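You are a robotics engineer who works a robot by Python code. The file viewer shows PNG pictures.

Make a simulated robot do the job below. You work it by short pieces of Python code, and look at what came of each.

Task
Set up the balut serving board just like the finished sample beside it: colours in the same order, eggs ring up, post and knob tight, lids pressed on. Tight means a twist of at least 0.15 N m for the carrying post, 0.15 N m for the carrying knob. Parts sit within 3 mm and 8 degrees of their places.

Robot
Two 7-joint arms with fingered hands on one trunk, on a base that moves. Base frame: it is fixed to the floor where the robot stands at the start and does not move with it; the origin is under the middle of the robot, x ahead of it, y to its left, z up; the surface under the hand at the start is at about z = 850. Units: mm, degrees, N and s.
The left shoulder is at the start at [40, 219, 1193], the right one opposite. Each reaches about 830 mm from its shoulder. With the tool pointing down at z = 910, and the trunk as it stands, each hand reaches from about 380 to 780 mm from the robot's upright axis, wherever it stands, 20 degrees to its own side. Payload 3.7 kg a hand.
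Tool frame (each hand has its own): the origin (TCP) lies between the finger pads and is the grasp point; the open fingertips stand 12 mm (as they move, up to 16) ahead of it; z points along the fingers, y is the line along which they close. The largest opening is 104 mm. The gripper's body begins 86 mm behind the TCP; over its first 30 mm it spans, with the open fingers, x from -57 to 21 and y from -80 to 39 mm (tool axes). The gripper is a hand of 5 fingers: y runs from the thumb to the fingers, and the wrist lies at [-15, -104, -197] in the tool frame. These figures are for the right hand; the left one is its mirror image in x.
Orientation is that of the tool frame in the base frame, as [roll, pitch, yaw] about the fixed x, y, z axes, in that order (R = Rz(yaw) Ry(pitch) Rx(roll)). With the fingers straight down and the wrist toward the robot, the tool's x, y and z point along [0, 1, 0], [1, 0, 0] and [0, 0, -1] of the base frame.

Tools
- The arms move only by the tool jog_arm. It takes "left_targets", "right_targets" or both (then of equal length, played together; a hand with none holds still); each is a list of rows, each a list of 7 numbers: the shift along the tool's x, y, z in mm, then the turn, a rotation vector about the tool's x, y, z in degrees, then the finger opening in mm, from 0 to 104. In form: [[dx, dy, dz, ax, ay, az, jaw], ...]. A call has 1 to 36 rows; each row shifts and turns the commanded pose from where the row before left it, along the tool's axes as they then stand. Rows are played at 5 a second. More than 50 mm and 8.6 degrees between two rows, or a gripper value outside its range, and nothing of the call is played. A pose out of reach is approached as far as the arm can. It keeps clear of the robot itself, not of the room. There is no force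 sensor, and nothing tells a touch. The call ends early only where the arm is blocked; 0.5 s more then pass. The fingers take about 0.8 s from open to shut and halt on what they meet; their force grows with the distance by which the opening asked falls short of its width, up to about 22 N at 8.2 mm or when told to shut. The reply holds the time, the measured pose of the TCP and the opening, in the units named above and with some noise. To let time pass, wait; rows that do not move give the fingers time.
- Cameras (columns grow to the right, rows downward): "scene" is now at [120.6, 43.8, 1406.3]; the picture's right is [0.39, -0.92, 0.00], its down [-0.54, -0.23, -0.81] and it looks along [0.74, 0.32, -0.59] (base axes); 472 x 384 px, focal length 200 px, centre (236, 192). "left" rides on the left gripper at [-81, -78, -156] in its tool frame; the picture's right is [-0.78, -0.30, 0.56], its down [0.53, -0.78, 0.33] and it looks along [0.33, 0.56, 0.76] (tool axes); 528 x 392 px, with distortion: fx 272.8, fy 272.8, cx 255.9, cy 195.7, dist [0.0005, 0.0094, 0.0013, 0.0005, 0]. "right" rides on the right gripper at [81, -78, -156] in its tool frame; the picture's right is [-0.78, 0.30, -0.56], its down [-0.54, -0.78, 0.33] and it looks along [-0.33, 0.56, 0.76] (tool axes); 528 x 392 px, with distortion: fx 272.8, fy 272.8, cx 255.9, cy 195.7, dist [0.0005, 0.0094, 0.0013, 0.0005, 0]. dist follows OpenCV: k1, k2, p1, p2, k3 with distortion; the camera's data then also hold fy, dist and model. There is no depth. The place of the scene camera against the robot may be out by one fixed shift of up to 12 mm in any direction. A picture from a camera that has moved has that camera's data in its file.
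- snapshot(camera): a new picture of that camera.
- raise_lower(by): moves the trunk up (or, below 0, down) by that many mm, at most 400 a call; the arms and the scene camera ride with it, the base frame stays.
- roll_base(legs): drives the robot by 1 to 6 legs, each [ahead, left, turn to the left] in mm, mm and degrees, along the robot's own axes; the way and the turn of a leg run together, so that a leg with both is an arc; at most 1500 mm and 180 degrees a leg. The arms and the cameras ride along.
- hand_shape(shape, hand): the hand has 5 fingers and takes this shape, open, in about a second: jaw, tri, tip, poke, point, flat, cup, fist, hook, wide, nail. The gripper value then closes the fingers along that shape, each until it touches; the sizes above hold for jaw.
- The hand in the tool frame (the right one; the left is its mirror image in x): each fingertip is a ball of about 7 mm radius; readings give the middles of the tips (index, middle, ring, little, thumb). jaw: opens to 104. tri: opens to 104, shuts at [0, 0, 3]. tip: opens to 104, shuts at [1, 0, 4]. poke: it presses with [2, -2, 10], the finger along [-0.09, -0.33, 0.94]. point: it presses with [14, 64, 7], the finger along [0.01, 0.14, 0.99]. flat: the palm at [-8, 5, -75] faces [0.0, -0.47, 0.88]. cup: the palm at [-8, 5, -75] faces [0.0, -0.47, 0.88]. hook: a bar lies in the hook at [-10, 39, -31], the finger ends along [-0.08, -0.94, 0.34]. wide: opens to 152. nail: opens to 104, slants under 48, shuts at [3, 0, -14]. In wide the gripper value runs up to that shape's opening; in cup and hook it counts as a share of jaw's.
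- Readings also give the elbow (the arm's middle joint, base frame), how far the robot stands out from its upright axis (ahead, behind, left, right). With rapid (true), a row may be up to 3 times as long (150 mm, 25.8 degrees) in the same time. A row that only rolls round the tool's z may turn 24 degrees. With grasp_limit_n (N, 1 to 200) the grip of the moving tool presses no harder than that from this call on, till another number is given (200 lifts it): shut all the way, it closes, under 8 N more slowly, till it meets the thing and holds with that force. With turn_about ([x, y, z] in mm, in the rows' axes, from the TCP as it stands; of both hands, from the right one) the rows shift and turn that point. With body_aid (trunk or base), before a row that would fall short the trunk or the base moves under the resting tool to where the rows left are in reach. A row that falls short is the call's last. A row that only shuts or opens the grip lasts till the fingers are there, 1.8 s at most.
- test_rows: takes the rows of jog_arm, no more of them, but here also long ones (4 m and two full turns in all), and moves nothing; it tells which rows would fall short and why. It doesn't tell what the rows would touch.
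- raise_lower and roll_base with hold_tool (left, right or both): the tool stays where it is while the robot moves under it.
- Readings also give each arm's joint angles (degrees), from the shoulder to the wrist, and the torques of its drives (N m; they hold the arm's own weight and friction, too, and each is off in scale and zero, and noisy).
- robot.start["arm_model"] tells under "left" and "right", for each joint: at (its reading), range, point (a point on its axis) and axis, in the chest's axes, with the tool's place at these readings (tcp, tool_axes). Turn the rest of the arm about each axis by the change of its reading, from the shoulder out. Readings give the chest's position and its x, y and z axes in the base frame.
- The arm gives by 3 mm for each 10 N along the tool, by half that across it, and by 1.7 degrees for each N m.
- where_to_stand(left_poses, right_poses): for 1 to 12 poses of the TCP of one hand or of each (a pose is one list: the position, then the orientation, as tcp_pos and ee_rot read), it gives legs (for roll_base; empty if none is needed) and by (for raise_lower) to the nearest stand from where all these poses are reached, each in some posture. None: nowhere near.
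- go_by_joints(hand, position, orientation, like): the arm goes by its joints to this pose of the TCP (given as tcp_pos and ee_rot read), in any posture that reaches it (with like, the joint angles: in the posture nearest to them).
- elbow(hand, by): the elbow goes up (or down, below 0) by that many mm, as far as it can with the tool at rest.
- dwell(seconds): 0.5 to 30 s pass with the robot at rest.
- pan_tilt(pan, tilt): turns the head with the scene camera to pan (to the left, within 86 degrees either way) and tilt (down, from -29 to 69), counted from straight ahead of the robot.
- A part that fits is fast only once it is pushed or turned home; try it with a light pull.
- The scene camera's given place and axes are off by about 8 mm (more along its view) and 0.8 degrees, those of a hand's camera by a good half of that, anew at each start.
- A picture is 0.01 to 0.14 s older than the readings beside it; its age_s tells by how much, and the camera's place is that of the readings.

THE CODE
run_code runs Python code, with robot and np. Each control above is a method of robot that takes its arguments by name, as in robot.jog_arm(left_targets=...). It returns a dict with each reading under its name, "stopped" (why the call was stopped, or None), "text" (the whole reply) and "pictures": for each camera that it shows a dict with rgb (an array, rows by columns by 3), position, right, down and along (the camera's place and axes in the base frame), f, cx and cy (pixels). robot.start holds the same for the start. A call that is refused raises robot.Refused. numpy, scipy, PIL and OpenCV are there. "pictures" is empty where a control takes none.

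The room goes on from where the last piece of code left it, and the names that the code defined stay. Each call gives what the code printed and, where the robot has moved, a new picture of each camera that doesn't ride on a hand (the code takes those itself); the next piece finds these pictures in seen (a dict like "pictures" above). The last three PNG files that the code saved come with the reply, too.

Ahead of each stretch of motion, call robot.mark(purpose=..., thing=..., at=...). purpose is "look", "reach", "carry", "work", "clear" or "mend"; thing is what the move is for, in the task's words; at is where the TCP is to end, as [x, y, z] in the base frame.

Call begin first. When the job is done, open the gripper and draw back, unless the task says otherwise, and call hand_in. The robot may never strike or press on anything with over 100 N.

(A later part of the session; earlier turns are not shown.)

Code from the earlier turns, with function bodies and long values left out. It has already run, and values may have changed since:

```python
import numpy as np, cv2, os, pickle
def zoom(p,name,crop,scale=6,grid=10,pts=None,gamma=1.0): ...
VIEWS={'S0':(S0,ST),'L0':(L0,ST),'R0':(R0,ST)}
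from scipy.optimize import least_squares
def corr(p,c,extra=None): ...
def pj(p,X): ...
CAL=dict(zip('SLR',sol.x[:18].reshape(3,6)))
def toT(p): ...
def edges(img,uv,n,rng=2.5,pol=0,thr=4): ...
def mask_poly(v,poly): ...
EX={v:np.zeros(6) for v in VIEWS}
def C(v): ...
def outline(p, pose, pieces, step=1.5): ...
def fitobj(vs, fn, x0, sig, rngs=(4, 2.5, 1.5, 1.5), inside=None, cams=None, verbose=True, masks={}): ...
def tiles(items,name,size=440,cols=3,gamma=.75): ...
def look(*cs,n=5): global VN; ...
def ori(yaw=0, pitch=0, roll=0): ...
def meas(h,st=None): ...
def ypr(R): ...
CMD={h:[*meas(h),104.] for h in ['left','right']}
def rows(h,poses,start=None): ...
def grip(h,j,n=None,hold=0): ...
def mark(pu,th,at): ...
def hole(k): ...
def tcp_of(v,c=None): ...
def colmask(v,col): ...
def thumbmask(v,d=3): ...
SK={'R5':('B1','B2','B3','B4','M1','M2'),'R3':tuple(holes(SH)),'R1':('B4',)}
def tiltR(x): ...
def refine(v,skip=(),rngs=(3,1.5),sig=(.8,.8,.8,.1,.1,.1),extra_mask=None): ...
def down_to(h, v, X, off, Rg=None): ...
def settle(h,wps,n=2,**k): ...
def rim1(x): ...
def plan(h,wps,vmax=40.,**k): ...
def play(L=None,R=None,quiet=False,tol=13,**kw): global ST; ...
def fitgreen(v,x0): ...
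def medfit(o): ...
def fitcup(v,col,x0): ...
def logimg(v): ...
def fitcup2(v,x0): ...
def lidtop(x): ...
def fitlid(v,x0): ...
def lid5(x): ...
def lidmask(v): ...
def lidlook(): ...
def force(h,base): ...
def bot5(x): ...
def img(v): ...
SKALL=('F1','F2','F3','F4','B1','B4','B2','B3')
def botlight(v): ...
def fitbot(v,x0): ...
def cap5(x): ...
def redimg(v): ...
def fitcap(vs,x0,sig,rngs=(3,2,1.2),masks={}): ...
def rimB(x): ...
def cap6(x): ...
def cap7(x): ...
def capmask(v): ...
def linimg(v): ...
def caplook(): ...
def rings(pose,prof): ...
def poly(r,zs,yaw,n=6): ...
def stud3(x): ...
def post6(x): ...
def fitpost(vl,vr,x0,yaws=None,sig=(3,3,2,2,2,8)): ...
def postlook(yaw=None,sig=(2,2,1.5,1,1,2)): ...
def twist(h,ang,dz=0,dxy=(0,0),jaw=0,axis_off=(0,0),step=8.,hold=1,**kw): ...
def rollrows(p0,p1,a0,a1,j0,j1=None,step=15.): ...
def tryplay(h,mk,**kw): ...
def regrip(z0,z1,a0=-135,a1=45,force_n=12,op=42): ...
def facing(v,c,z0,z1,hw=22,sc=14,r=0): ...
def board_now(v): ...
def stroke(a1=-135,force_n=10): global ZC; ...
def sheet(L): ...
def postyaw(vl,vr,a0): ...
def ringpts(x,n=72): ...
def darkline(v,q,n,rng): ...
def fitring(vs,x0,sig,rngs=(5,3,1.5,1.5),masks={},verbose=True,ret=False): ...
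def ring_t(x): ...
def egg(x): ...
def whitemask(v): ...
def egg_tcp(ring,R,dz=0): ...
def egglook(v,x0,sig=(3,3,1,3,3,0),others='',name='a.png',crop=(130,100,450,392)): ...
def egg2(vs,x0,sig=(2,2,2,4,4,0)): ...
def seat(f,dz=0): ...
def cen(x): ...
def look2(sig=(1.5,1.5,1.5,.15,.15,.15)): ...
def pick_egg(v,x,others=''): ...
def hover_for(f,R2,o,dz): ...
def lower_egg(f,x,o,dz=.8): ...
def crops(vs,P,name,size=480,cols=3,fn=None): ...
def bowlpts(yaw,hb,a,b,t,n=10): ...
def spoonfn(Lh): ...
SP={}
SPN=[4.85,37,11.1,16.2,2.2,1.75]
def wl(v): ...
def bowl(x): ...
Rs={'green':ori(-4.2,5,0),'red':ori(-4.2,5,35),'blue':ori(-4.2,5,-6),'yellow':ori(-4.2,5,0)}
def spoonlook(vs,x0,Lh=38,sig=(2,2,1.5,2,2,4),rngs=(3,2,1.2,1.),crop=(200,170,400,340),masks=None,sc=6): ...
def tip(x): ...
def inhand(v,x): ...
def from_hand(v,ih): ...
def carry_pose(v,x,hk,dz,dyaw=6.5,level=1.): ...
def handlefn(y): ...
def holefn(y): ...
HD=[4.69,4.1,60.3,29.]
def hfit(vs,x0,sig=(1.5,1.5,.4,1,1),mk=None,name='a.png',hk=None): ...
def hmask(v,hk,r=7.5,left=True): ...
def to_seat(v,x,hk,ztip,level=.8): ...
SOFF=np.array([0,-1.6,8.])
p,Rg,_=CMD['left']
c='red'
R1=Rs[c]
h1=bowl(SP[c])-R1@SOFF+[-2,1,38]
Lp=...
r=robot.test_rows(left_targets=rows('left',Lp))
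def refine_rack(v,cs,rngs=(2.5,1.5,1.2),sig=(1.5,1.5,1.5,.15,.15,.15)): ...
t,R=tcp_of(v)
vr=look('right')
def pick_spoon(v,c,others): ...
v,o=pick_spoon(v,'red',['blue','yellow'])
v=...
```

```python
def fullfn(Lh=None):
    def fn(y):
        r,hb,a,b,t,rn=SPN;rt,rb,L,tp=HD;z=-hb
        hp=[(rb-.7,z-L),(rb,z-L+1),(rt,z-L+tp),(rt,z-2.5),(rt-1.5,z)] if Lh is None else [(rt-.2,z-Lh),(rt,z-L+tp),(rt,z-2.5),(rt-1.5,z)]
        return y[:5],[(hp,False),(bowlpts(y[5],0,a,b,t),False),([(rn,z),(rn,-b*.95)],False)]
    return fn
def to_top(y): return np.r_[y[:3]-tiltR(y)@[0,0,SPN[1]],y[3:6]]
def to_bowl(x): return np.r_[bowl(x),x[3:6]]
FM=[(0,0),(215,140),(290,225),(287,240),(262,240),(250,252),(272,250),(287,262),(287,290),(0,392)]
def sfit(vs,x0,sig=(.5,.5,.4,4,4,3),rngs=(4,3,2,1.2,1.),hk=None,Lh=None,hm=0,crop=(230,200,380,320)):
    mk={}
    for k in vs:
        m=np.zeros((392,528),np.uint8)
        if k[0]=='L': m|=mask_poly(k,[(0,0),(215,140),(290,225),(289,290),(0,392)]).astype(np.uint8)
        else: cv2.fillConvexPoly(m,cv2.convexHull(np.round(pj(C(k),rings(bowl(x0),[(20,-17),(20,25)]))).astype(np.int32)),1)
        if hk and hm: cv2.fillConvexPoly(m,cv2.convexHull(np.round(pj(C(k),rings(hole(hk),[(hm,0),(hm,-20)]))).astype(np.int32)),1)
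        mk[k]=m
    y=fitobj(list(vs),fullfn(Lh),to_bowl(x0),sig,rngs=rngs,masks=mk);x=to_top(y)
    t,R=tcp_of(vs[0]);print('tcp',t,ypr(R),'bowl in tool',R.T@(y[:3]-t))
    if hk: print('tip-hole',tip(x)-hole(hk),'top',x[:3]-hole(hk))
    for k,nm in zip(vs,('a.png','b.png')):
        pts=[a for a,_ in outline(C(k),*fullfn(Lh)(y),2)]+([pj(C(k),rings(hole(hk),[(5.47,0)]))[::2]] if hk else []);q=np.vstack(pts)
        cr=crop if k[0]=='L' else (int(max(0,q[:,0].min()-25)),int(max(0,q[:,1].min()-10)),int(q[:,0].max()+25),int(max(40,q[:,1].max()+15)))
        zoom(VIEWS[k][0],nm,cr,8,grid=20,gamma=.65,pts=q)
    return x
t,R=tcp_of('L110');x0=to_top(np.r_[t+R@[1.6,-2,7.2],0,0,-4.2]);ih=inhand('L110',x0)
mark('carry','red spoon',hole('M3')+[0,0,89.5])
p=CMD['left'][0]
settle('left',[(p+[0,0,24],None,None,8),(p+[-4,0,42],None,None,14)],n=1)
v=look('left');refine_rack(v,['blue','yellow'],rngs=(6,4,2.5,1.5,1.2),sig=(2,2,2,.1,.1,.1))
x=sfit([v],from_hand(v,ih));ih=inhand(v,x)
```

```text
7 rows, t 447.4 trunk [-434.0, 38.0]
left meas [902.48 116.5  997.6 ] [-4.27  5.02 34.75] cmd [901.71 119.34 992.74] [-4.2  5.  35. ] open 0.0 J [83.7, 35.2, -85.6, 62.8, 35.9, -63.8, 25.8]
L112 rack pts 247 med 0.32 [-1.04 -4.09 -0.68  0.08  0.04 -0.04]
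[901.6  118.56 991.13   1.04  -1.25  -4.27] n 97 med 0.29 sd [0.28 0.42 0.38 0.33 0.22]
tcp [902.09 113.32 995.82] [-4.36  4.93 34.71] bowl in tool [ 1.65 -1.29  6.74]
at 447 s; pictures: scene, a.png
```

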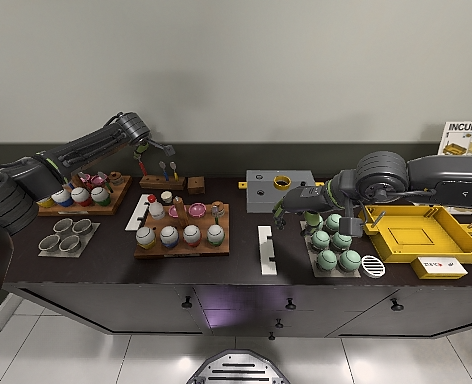

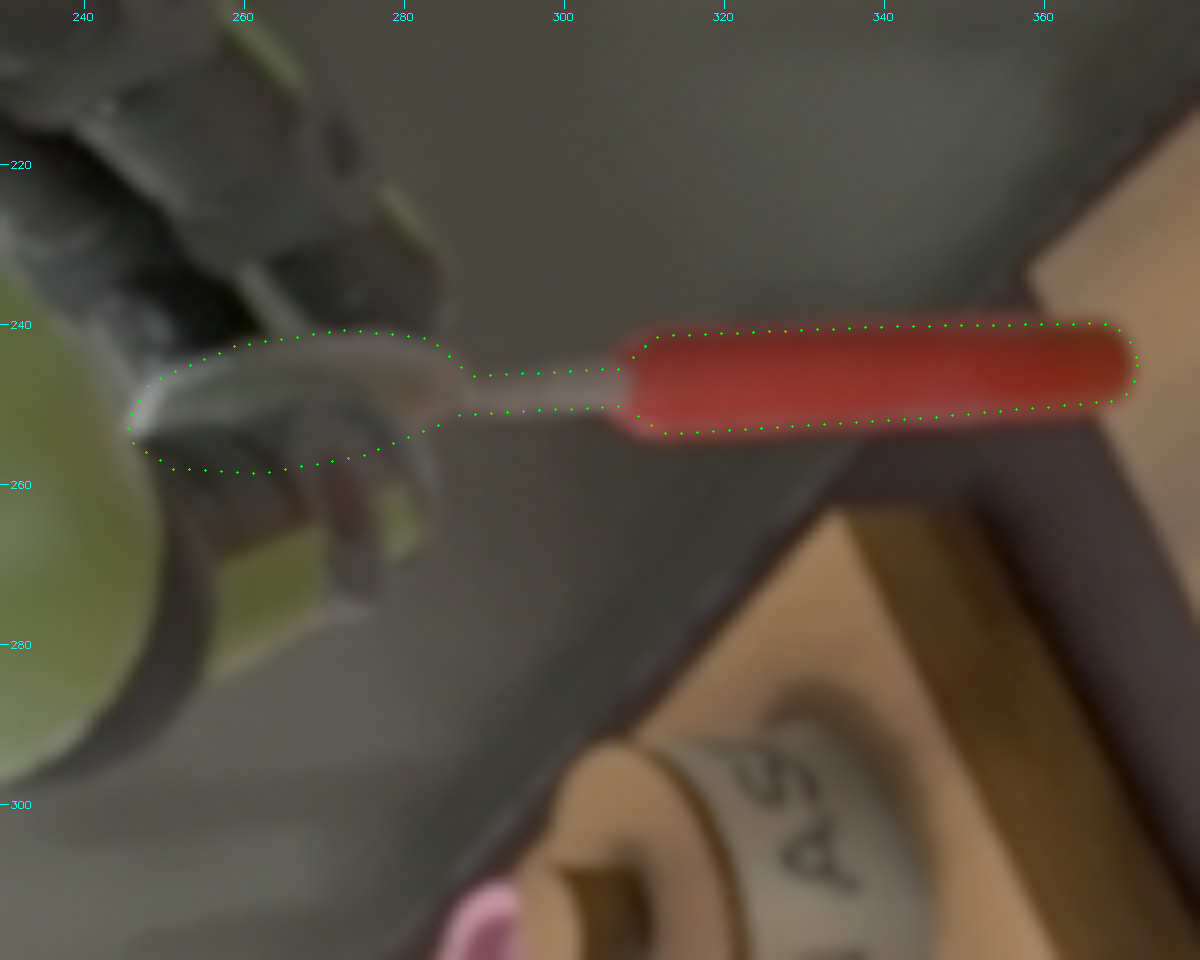

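```python
h2,R2=carry_pose(v,x,'M3',42);h2=h2+[0,-2,-3];print(h2,ypr(R2))
p=CMD['left'][0]
Lp=plan('left',[(p+[-55,-15,38],None,None,30),(np.array([780,-100,1062]),R2,None,42),(h2+[8,0,44],R2,None,34),(h2,R2,None,14)])
r=robot.test_rows(left_targets=rows('left',Lp));print(len(Lp),r['text'][:200]);assert 'every row is in reach' in r['text']
print('camera at seat',h2-[0,0,58]+R2@[-81,-78,-156])
play(L=Lp+[Lp[-1]])
vs=look2(sig=(2.5,2.5,2.5,.15,.15,.15));x=sfit(vs,from_hand(vs[0],ih),sig=(.7,.7,.5,2,2,3),hk='M3',crop=(230,200,420,330))
zoom(VIEWS[vs[1]][0],'c.png',(100,0,420,200),4,grid=20,gamma=.65)
```

```text
[ 678.04 -114.67 1011.9 ] [ 2.39  3.83 33.87]
17 every row is in reach
left fingertips at the last pose, as now bent (base frame): [[679.0, 150.0, 1009.0], [673.0, 163.0, 1019.0], [667.0, 135.0, 1082.0], [663.0, 140.0, 1092.0], [662.0, 151.0, 1013.0
camera at seat [ 601.08 -272.21 1032.89]
18 rows, t 451.3 trunk [-430.0, 42.0]
left meas [ 677.41 -117.48 1018.3 ] [ 2.3   3.57 33.87] cmd [ 678.04 -114.67 1011.9 ] [ 2.39  3.83 33.87] open 0.0 J [102.6, 19.3, -105.8, 110.1, 55.8, -106.2, 79.6]
L113 board pts 87 med 0.07 [-0.64 -3.44 -1.2  -0.01  0.04 -0.16]
R113 board pts 59 med 0.11 [ 0.2   0.35  0.07 -0.01  0.02  0.  ]
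[ 676.42 -116.38 1012.33   -1.38    2.04    2.26] n 175 med 0.25 sd [0.24 0.45 0.28 0.3  0.17]
tcp [ 676.68 -121.18 1015.36] [ 2.23  3.65 33.91] bowl in tool [ 2.3  -0.27  5.19]
tip-hole [ -3.9  -11.11  44.29] top [ -1.76  -9.66 104.54]
at 451 s; pictures: scene, a.png, b.png, c.png
```

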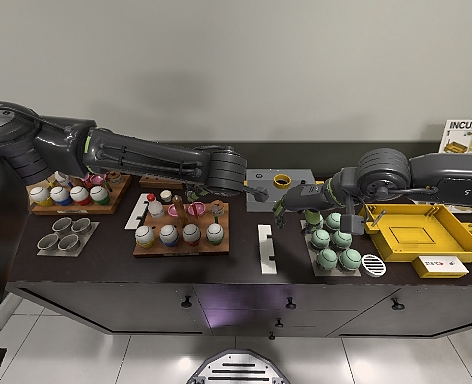

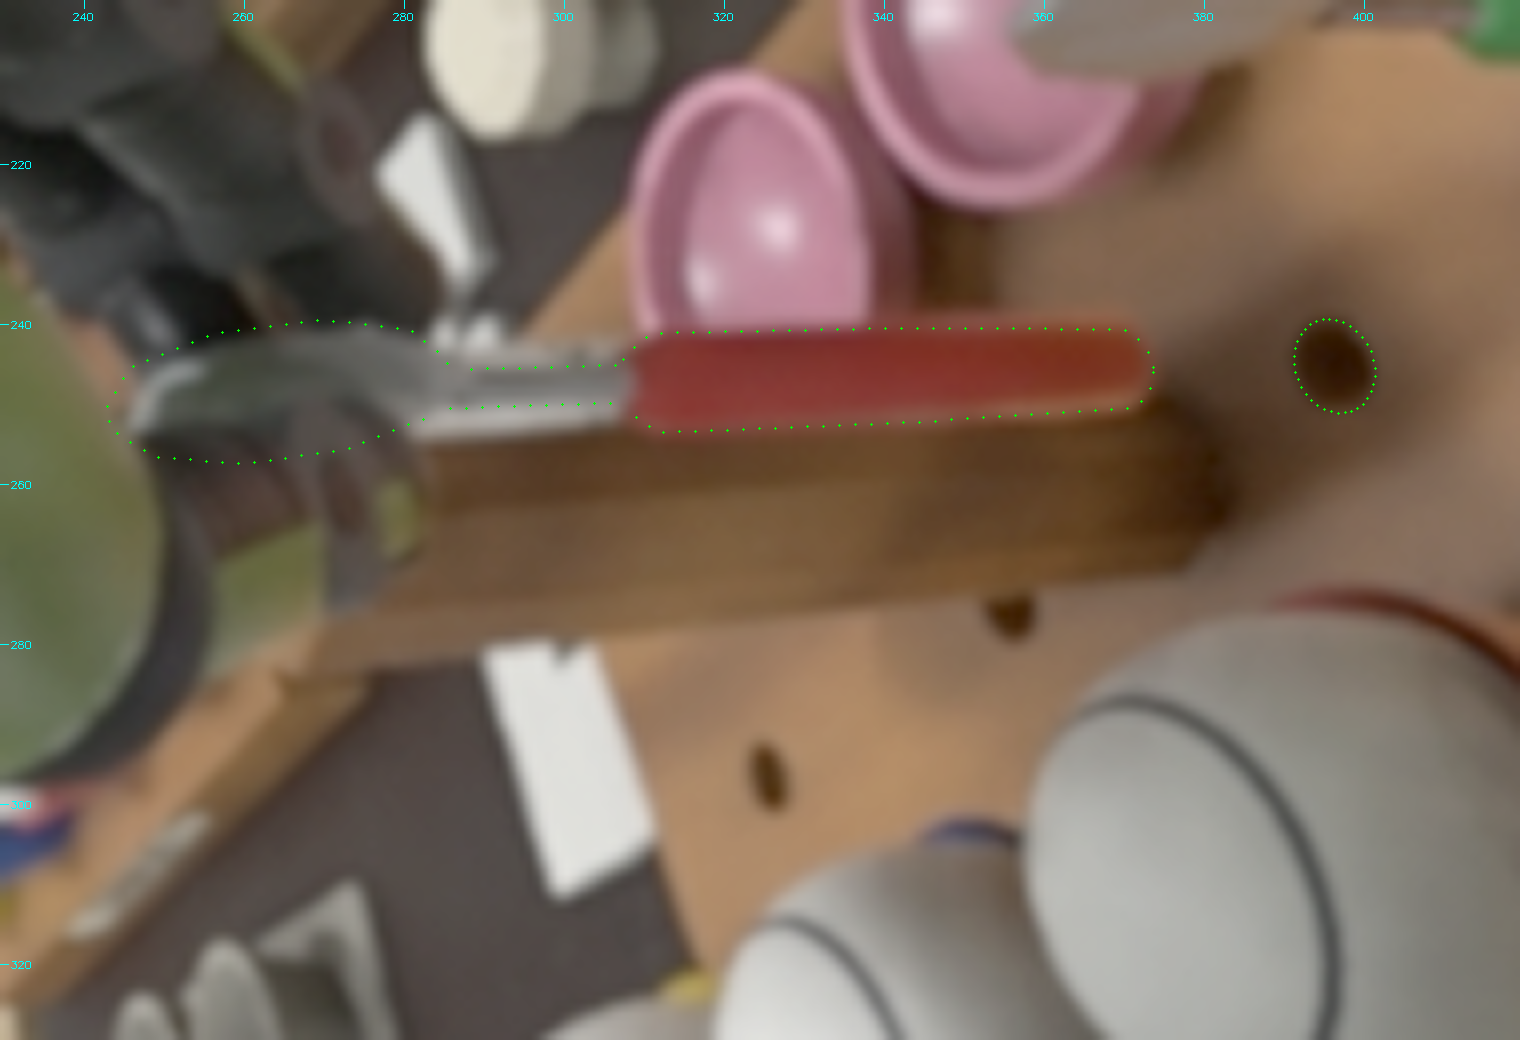

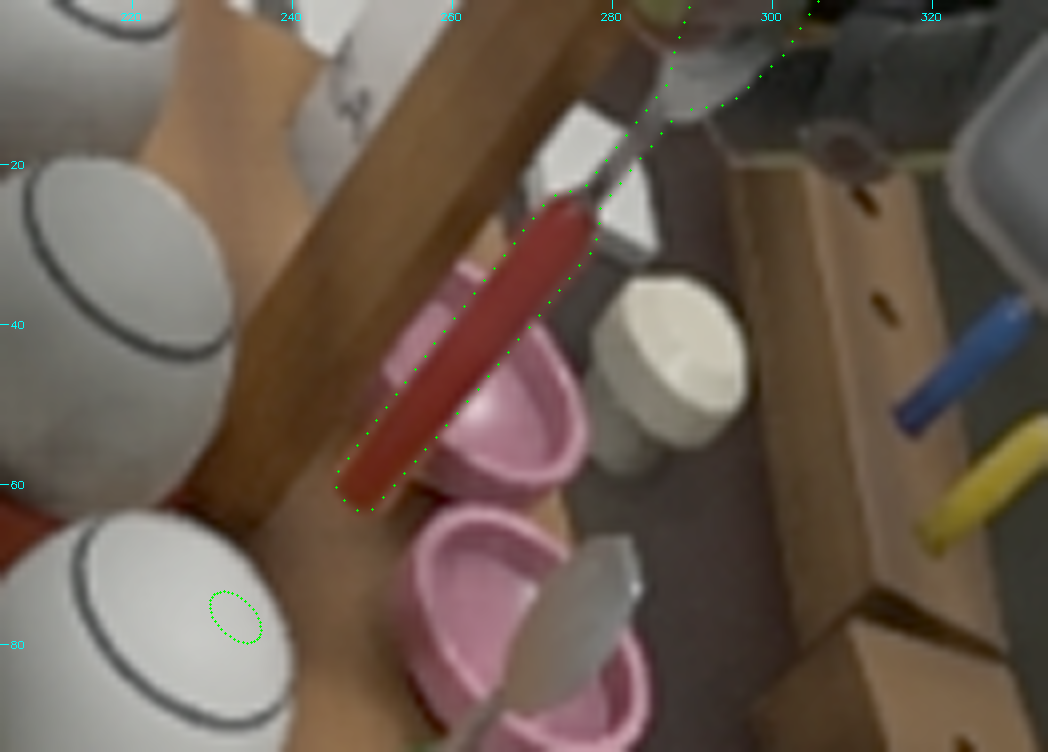

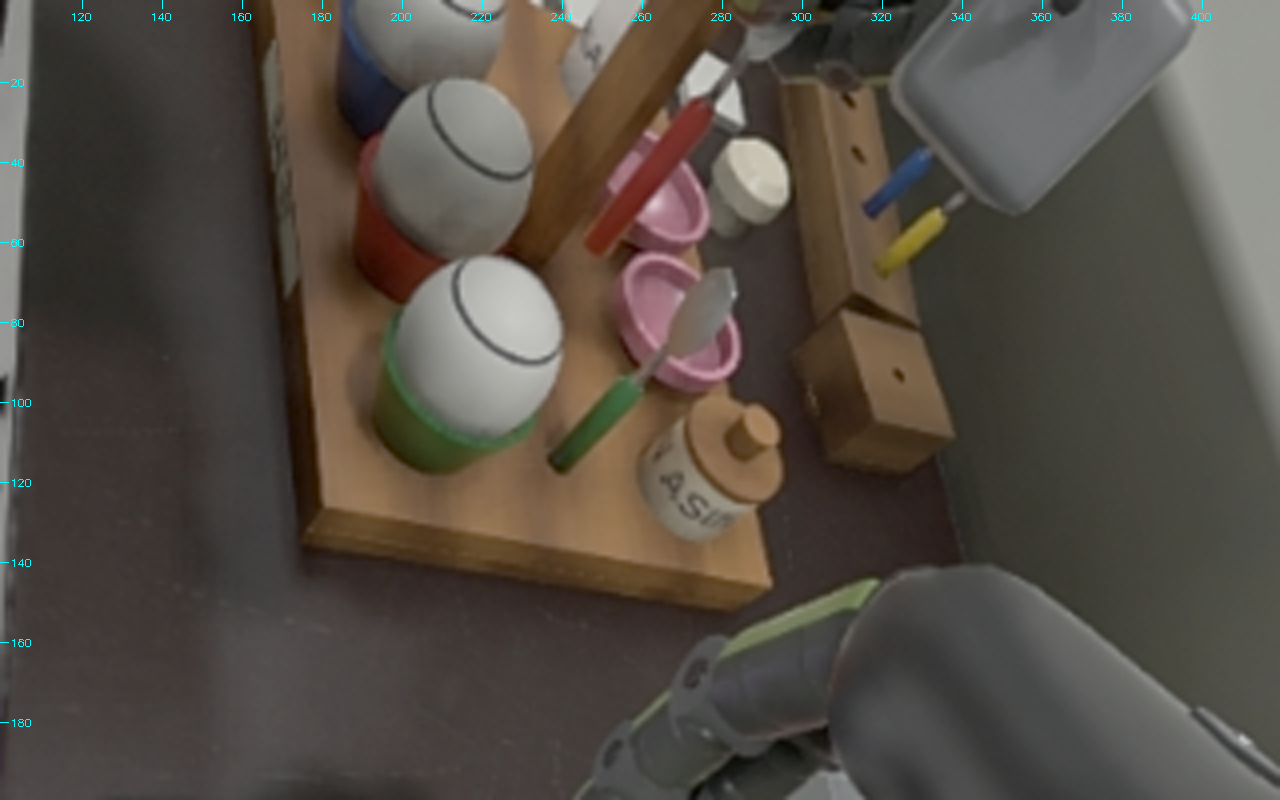

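```python
xp=from_hand(vs[0],ih);print('pred',xp,tip(xp)-hole('M3'))
def redfit(vs,x0,col,sig=(.5,.5,.4,1,1),hk=None,hm=0,rngs=(2,1.5,1.2,1.)):
    mk={}
    for k in vs:
        m=np.zeros((392,528),np.uint8)
        if hk and hm: cv2.fillConvexPoly(m,cv2.convexHull(np.round(pj(C(k),rings(hole(hk),[(hm,0),(hm,-20)]))).astype(np.int32)),1)
        mk[k]=m
    fn=lambda y:(y[:5],[([(r,z-SPN[1]) for r,z in handlefn(y[:5])[1][0][0]],True)])
    y=fitobj(list(vs),fn,to_bowl(x0)[:5],sig,rngs=rngs,masks=mk,inside=(lambda v:colmask(v,col)) if col else None);x=to_top(np.r_[y,x0[5]])
    tiles([(k,*fn(y)) for k in vs],'c.png',size=600,cols=len(vs),gamma=.65)
    if hk: print('tip-hole',tip(x)-hole(hk),'top',x[:3]-hole(hk))
    return x
for vv in ([vs[0]],[vs[1]],list(vs)): xx=redfit(vv,xp,'red',hk='M3')
```

```text
pred [ 675.41 -115.89  973.62    0.32    0.12    2.26] [-1.58 -7.93 42.49]
[ 675.98 -116.56 1010.65   -0.41    1.26] n 61 med 0.18 sd [0.21 0.4  0.3  0.28 0.18]
tip-hole [-3.01 -9.64 42.55] top [ -1.69  -9.21 102.83]
[ 675.7  -116.19 1010.69   -0.06    0.1 ] n 63 med 0.25 sd [0.32 0.41 0.35 0.43 0.35]
tip-hole [-1.34 -8.68 42.57] top [ -1.23  -8.61 102.87]
[ 676.51 -116.72 1011.34   -0.45    1.73] n 131 med 0.28 sd [0.22 0.37 0.27 0.34 0.19]
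tip-hole [-3.28 -9.87 43.26] top [ -1.46  -9.4  103.53]
at 451 s; pictures: c.png
```

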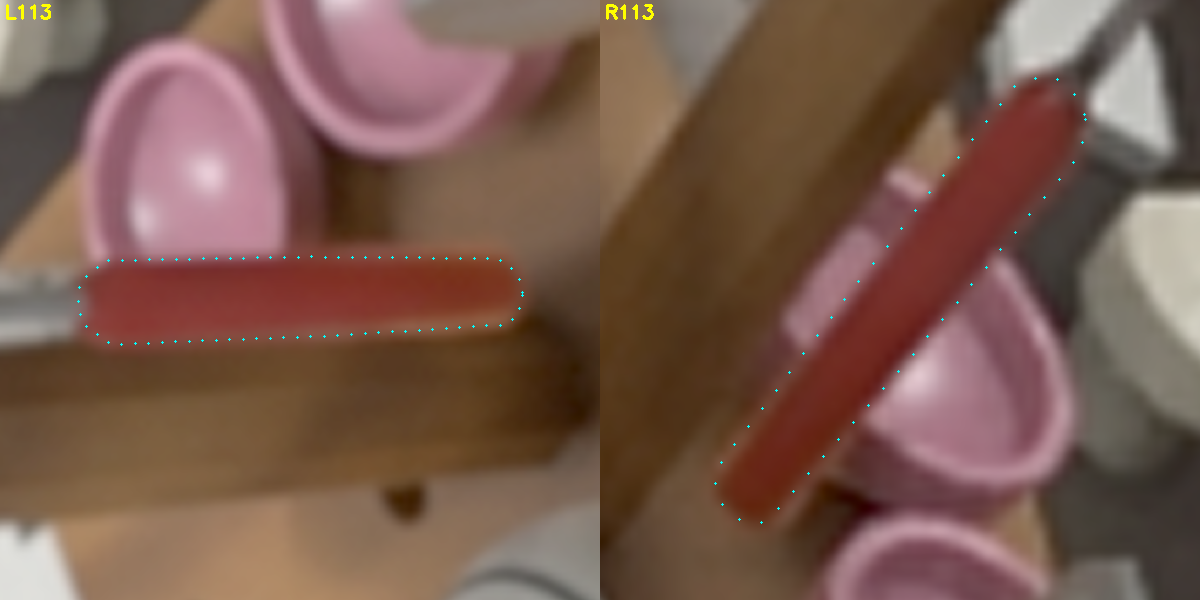

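```python
x=to_top(np.r_[675.8,-116.3,1010.7,-.05,.7,2.26]);ih=inhand(vs[0],x);print(tip(x)-hole('M3'))
d=hole('M3')+[0,0,4.5]-tip(x);p=CMD['left'][0];print(d)
settle('left',[(p+d*[1,.7,.6],None,None,14),(p+d,None,None,6)],n=1)
vs=look2(sig=(2.5,2.5,2.5,.15,.15,.15));xp=from_hand(vs[0],ih);print('pred',xp,tip(xp)-hole('M3'))
def showtip(v,x,hk,name='a.png'):
    q=pj(C(v),hole(hk)[None])[0].astype(int)
    zoom(VIEWS[v][0],name,(q[0]-45,q[1]-20,q[0]+15,q[1]+16),18,grid=5,gamma=.65,pts=np.vstack([pj(C(v),rings(hole(hk),[(5.47,0)]))[::2]]+[a for a,_ in outline(C(v),*handlefn(x[:5]),1)]))
showtip(vs[0],xp,'M3')
zoom(VIEWS[vs[1]][0],'b.png',(180,0,460,200),4,grid=20,gamma=.65,pts=np.vstack([a for a,_ in outline(C(vs[1]),*handlefn(xp[:5]),2)]))
zoom(VIEWS[vs[0]][0],'c.png',(150,130,420,340),4,grid=20,gamma=.65)
```

```text
[-2.25 -8.77 42.58]
[  2.25   8.77 -38.08]
7 rows, t 452.8 trunk [-430.0, 42.0]
left meas [ 678.6  -109.63  978.6 ] [ 2.4   3.57 33.87] cmd [ 680.29 -105.9   973.82] [ 2.39  3.83 33.87] open 0.0 J [101.9, 19.1, -112.2, 109.9, 53.9, -101.4, 83.3]
L114 board pts 56 med 0.10 [-0.84 -3.12 -1.41 -0.03 -0.02 -0.12]
R114 board pts 55 med 0.08 [ 0.07  0.27  0.1   0.01  0.01 -0.02]
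pred [ 678.27 -106.45  935.75   -0.05    0.66    2.28] [0.72 1.11 4.63]
at 453 s; pictures: scene, a.png, b.png, c.png
```

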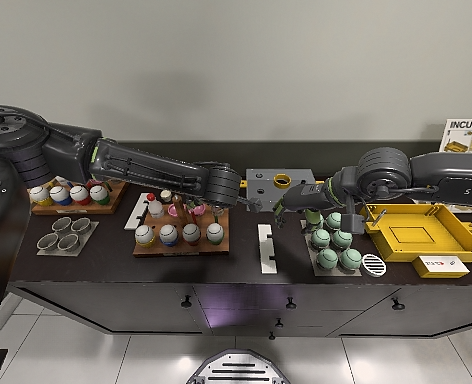

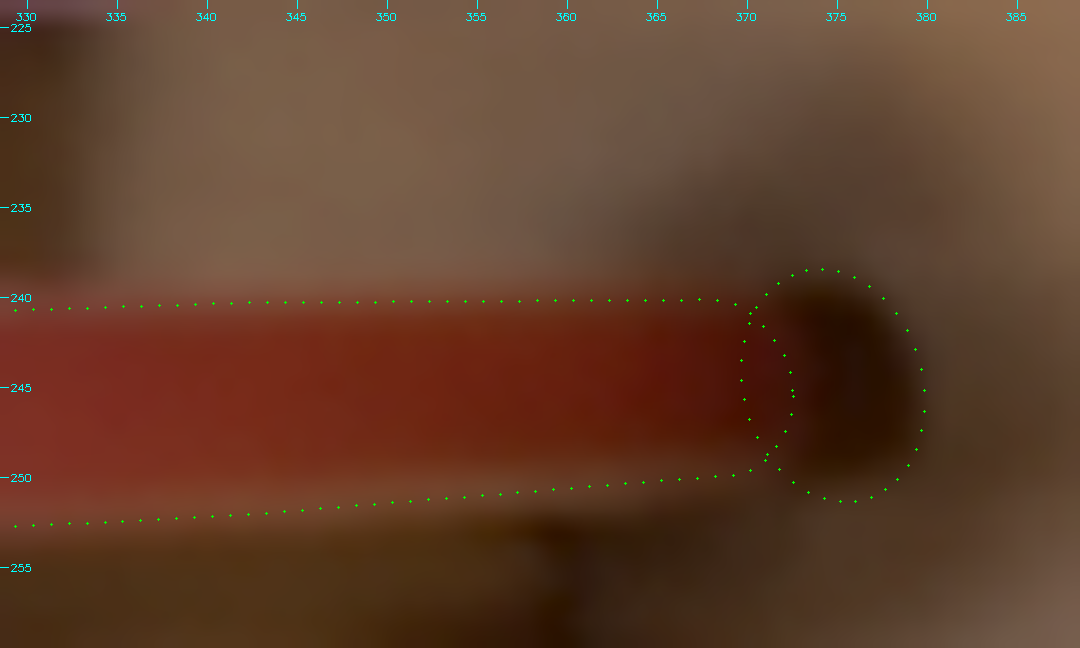

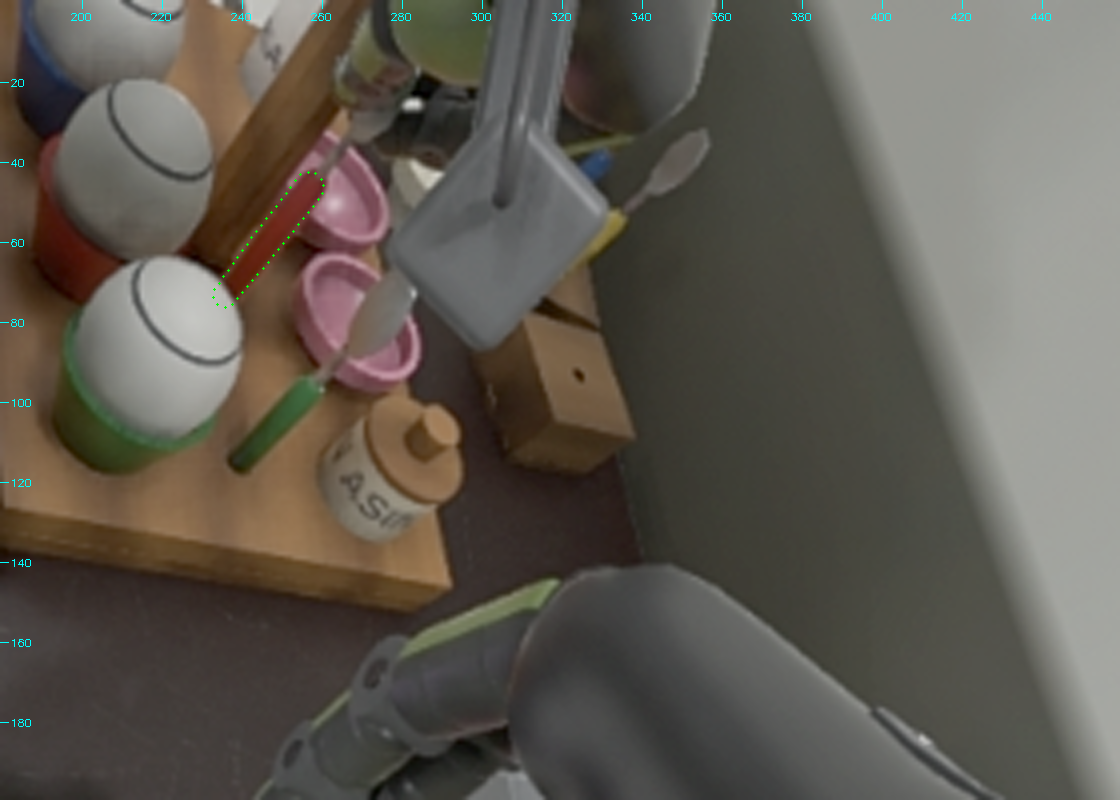

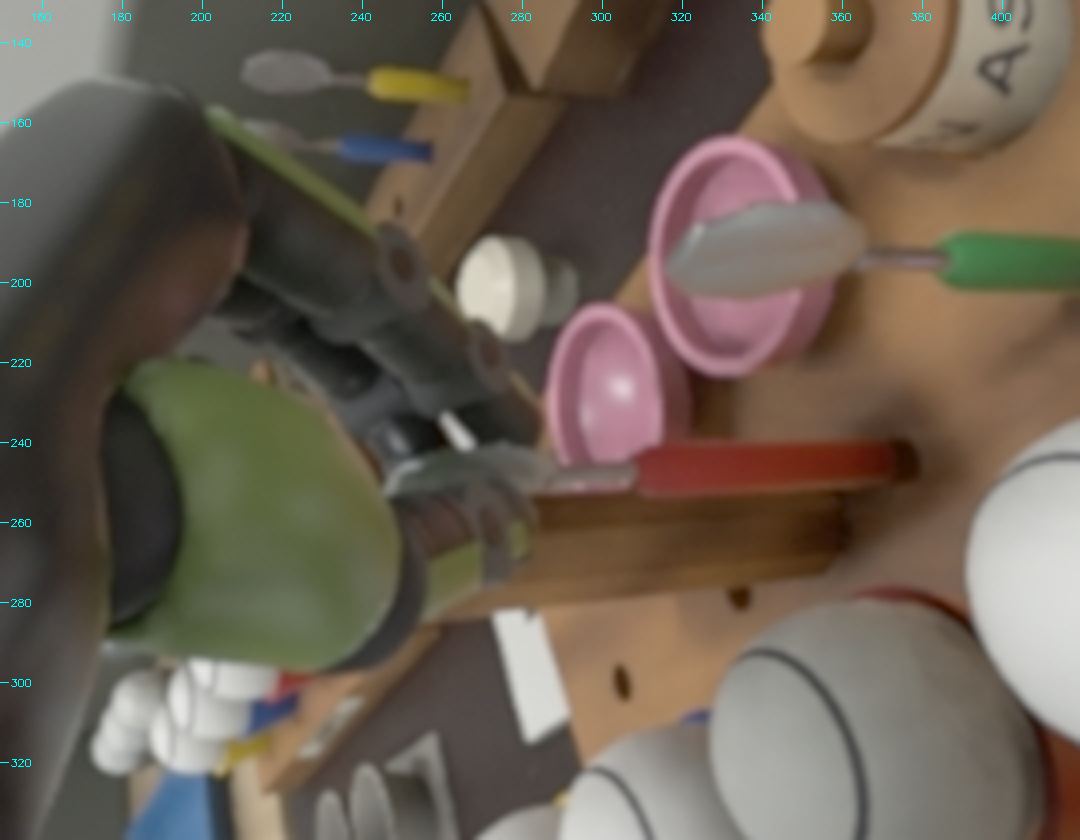

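```python
p,Rg,_=CMD['left'];d=np.array([-.5,-.8,0])
play(L=[(p+d+[0,0,-z],Rg,0) for z in (1.5,4,7,10,10)])
vs=look2(sig=(2.5,2.5,2.5,.15,.15,.15));xp=from_hand(vs[0],ih);print('pred',xp,tip(xp)-hole('M3'))
showtip(vs[0],xp,'M3');x=redfit(vs[:1],xp,'red',sig=(.5,.5,.5,1,1),hk='M3',hm=9)
zoom(VIEWS[vs[0]][0],'b.png',(230,200,400,300),7,grid=20,gamma=.65,pts=np.vstack([a for a,_ in outline(C(vs[0]),*fullfn()(to_bowl(xp)),2)]))
```

```text
5 rows, t 454.1 trunk [-430.0, 42.0]
left meas [ 679.05 -109.06  969.1 ] [ 2.3   3.57 33.87] cmd [ 679.79 -106.7   963.82] [ 2.39  3.83 33.87] open 0.0 J [100.7, 18.8, -112.8, 109.7, 52.9, -101.1, 84.0]
L115 board pts 54 med 0.11 [-1.82 -3.   -2.1   0.02  0.03 -0.08]
R115 board pts 56 med 0.06 [ 0.16  0.35  0.17 -0.02  0.02  0.01]
pred [ 677.66 -106.22  925.46   -0.16    0.73    2.29] [ 0.03  1.23 -5.66]
[ 677.37 -105.85  962.49   -0.79    0.16] n 28 med 0.12 sd [0.25 0.42 0.4  0.72 0.42]
tip-hole [ 0.23  0.42 -5.63] top [ 0.4   1.25 54.66]
at 454 s; pictures: scene, a.png, c.png, b.png
```

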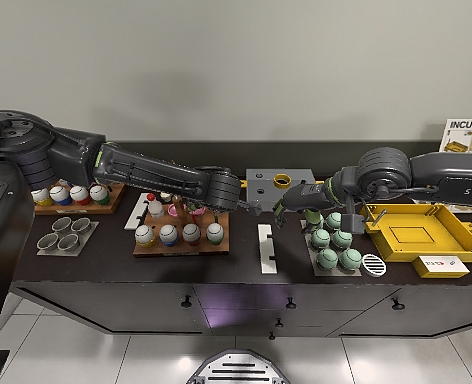

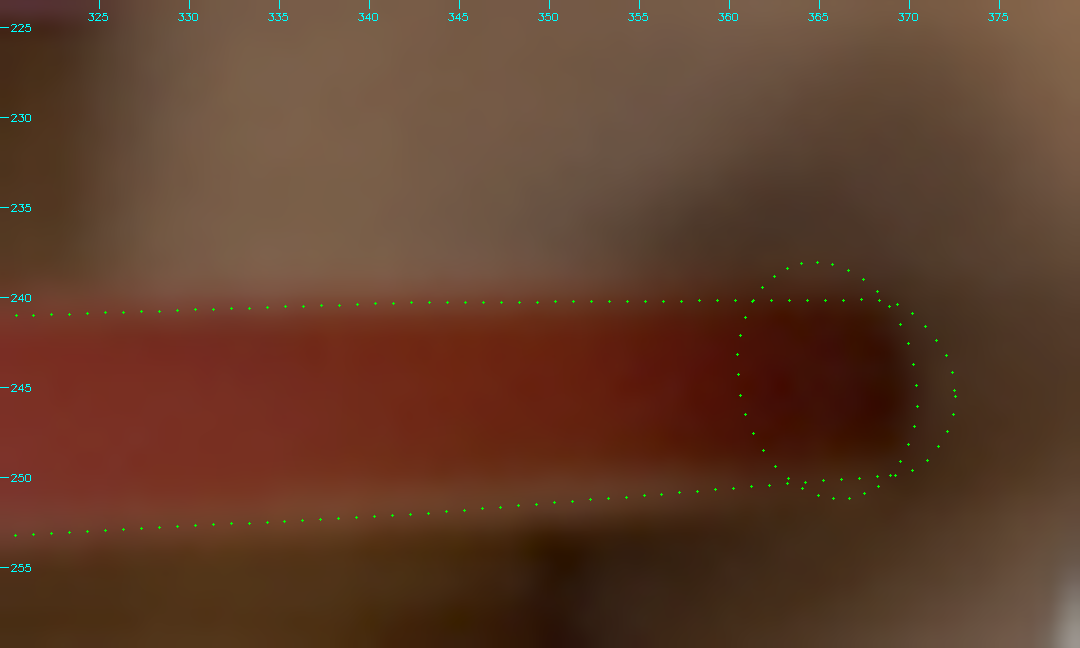

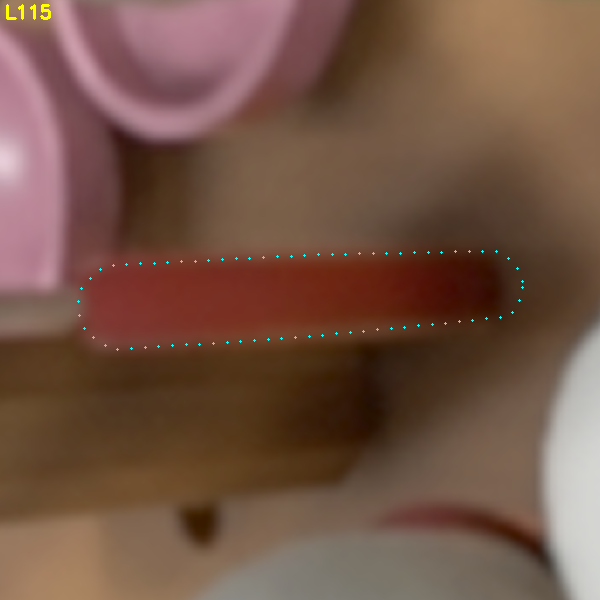

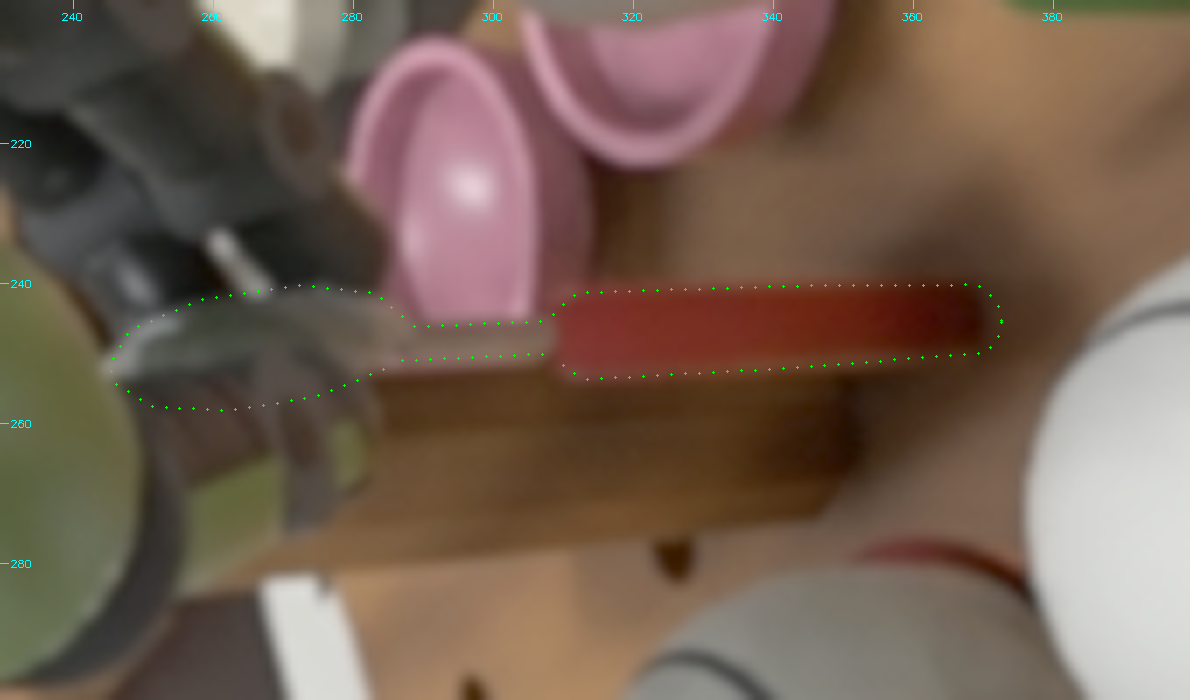

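```python
p,Rg,_=CMD['left'];d=np.array([-.5,-1.3,-10.3])
settle('left',[(p+d,None,None,4)],n=1)
vs=look2(sig=(2.5,2.5,2.5,.15,.15,.15));xp=from_hand(vs[0],ih);print('pred',xp,tip(xp)-hole('M3'),xp[:3]-hole('M3'))
x=sfit(vs,xp,sig=(.7,.7,.7,1,1,3),Lh=43,hk='M3',rngs=(2,1.2,1.))
```

```text
4 rows, t 455.2 trunk [-430.0, 42.0]
left meas [ 679.4  -110.83  960.  ] [ 2.3   3.57 33.87] cmd [ 679.29 -108.    953.52] [ 2.39  3.83 33.87] open 0.0 J [99.5, 18.3, -113.4, 109.2, 51.8, -100.9, 84.8]
L116 board pts 45 med 0.22 [-0.58  0.46 -2.42 -0.29 -0.08 -0.05]
R116 board pts 54 med 0.09 [0.06 0.06 0.21 0.02 0.03 0.  ]
pred [ 677.4  -104.82  915.24   -0.36    0.67    2.22] [ -0.16   2.41 -15.88] [ 0.54  2.79 44.41]
[ 678.07 -105.22  952.57   -1.16    1.52    2.22] n 66 med 0.10 sd [0.29 0.55 0.56 0.68 0.33]
tcp [ 678.71 -109.44  956.92] [ 2.22  3.66 33.6 ] bowl in tool [ 1.15 -0.76  5.94]
tip-hole [ -1.37   0.43 -15.5 ] top [ 0.23  1.65 44.77]
at 455 s; pictures: scene, a.png, b.png
```

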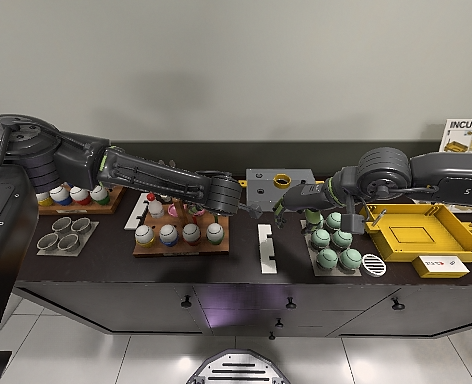

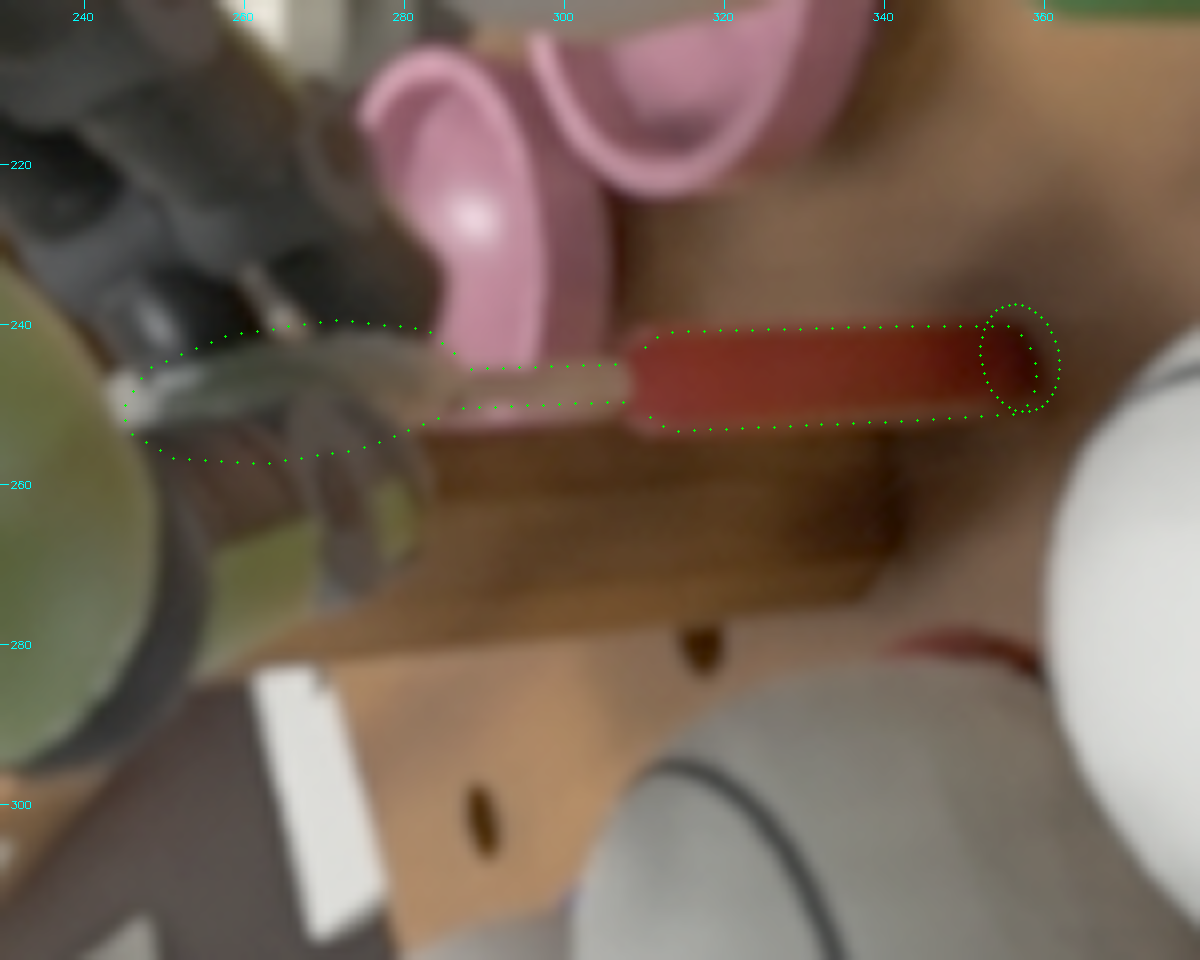

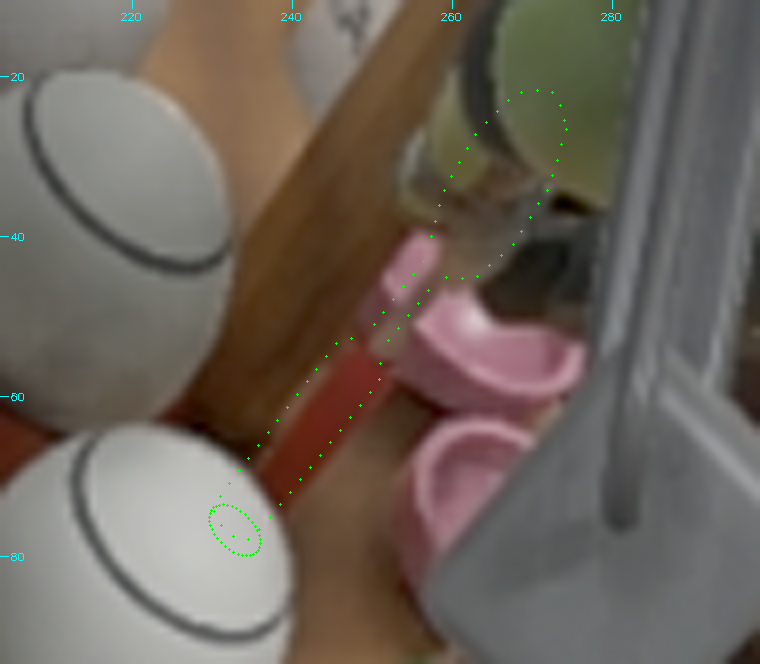

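```python
p,Rg,_=CMD['left'];p=p+[0,0,-.8]
mark('clear','red spoon',p+[0,-8,40])
play(L=[(p,Rg,0),(p,Rg,5),(p,Rg,10),(p,Rg,17),(p,Rg,25)])
vs=look2(sig=(2.5,2.5,2.5,.15,.15,.15));x=spoonlook(vs,np.r_[hole('M3')[:2],915.3,0,0,2],Lh=44,sig=(2,2,1.5,3,3,6),rngs=(4,3,2,1.2,1.));print(x[:3]-hole('M3'))
```

```text
5 rows, t 457.5 trunk [-430.0, 42.0]
left meas [ 678.61 -108.56  959.  ] [ 2.3   3.57 33.87] cmd [ 679.29 -108.    952.72] [ 2.39  3.83 33.87] open 24.3 J [99.4, 18.3, -113.4, 109.2, 51.7, -100.8, 84.8]
L117 board pts 72 med 0.10 [-0.98 -3.1   0.17 -0.08 -0.04 -0.12]
R117 board pts 53 med 0.08 [ 0.01  0.24  0.25 -0.    0.01 -0.01]
[ 677.98 -107.23  915.57    1.13    0.     -0.56] n 178 med 0.19 sd [0.21 0.43 0.31 0.53 0.26]
tcp [ 679.   -112.97  956.61] [ 2.23  3.56 33.88] bowl in tool [ 1.96 -1.07  6.12]
[ 1.12  0.39 44.74]
at 458 s; pictures: scene, a.png, b.png
```

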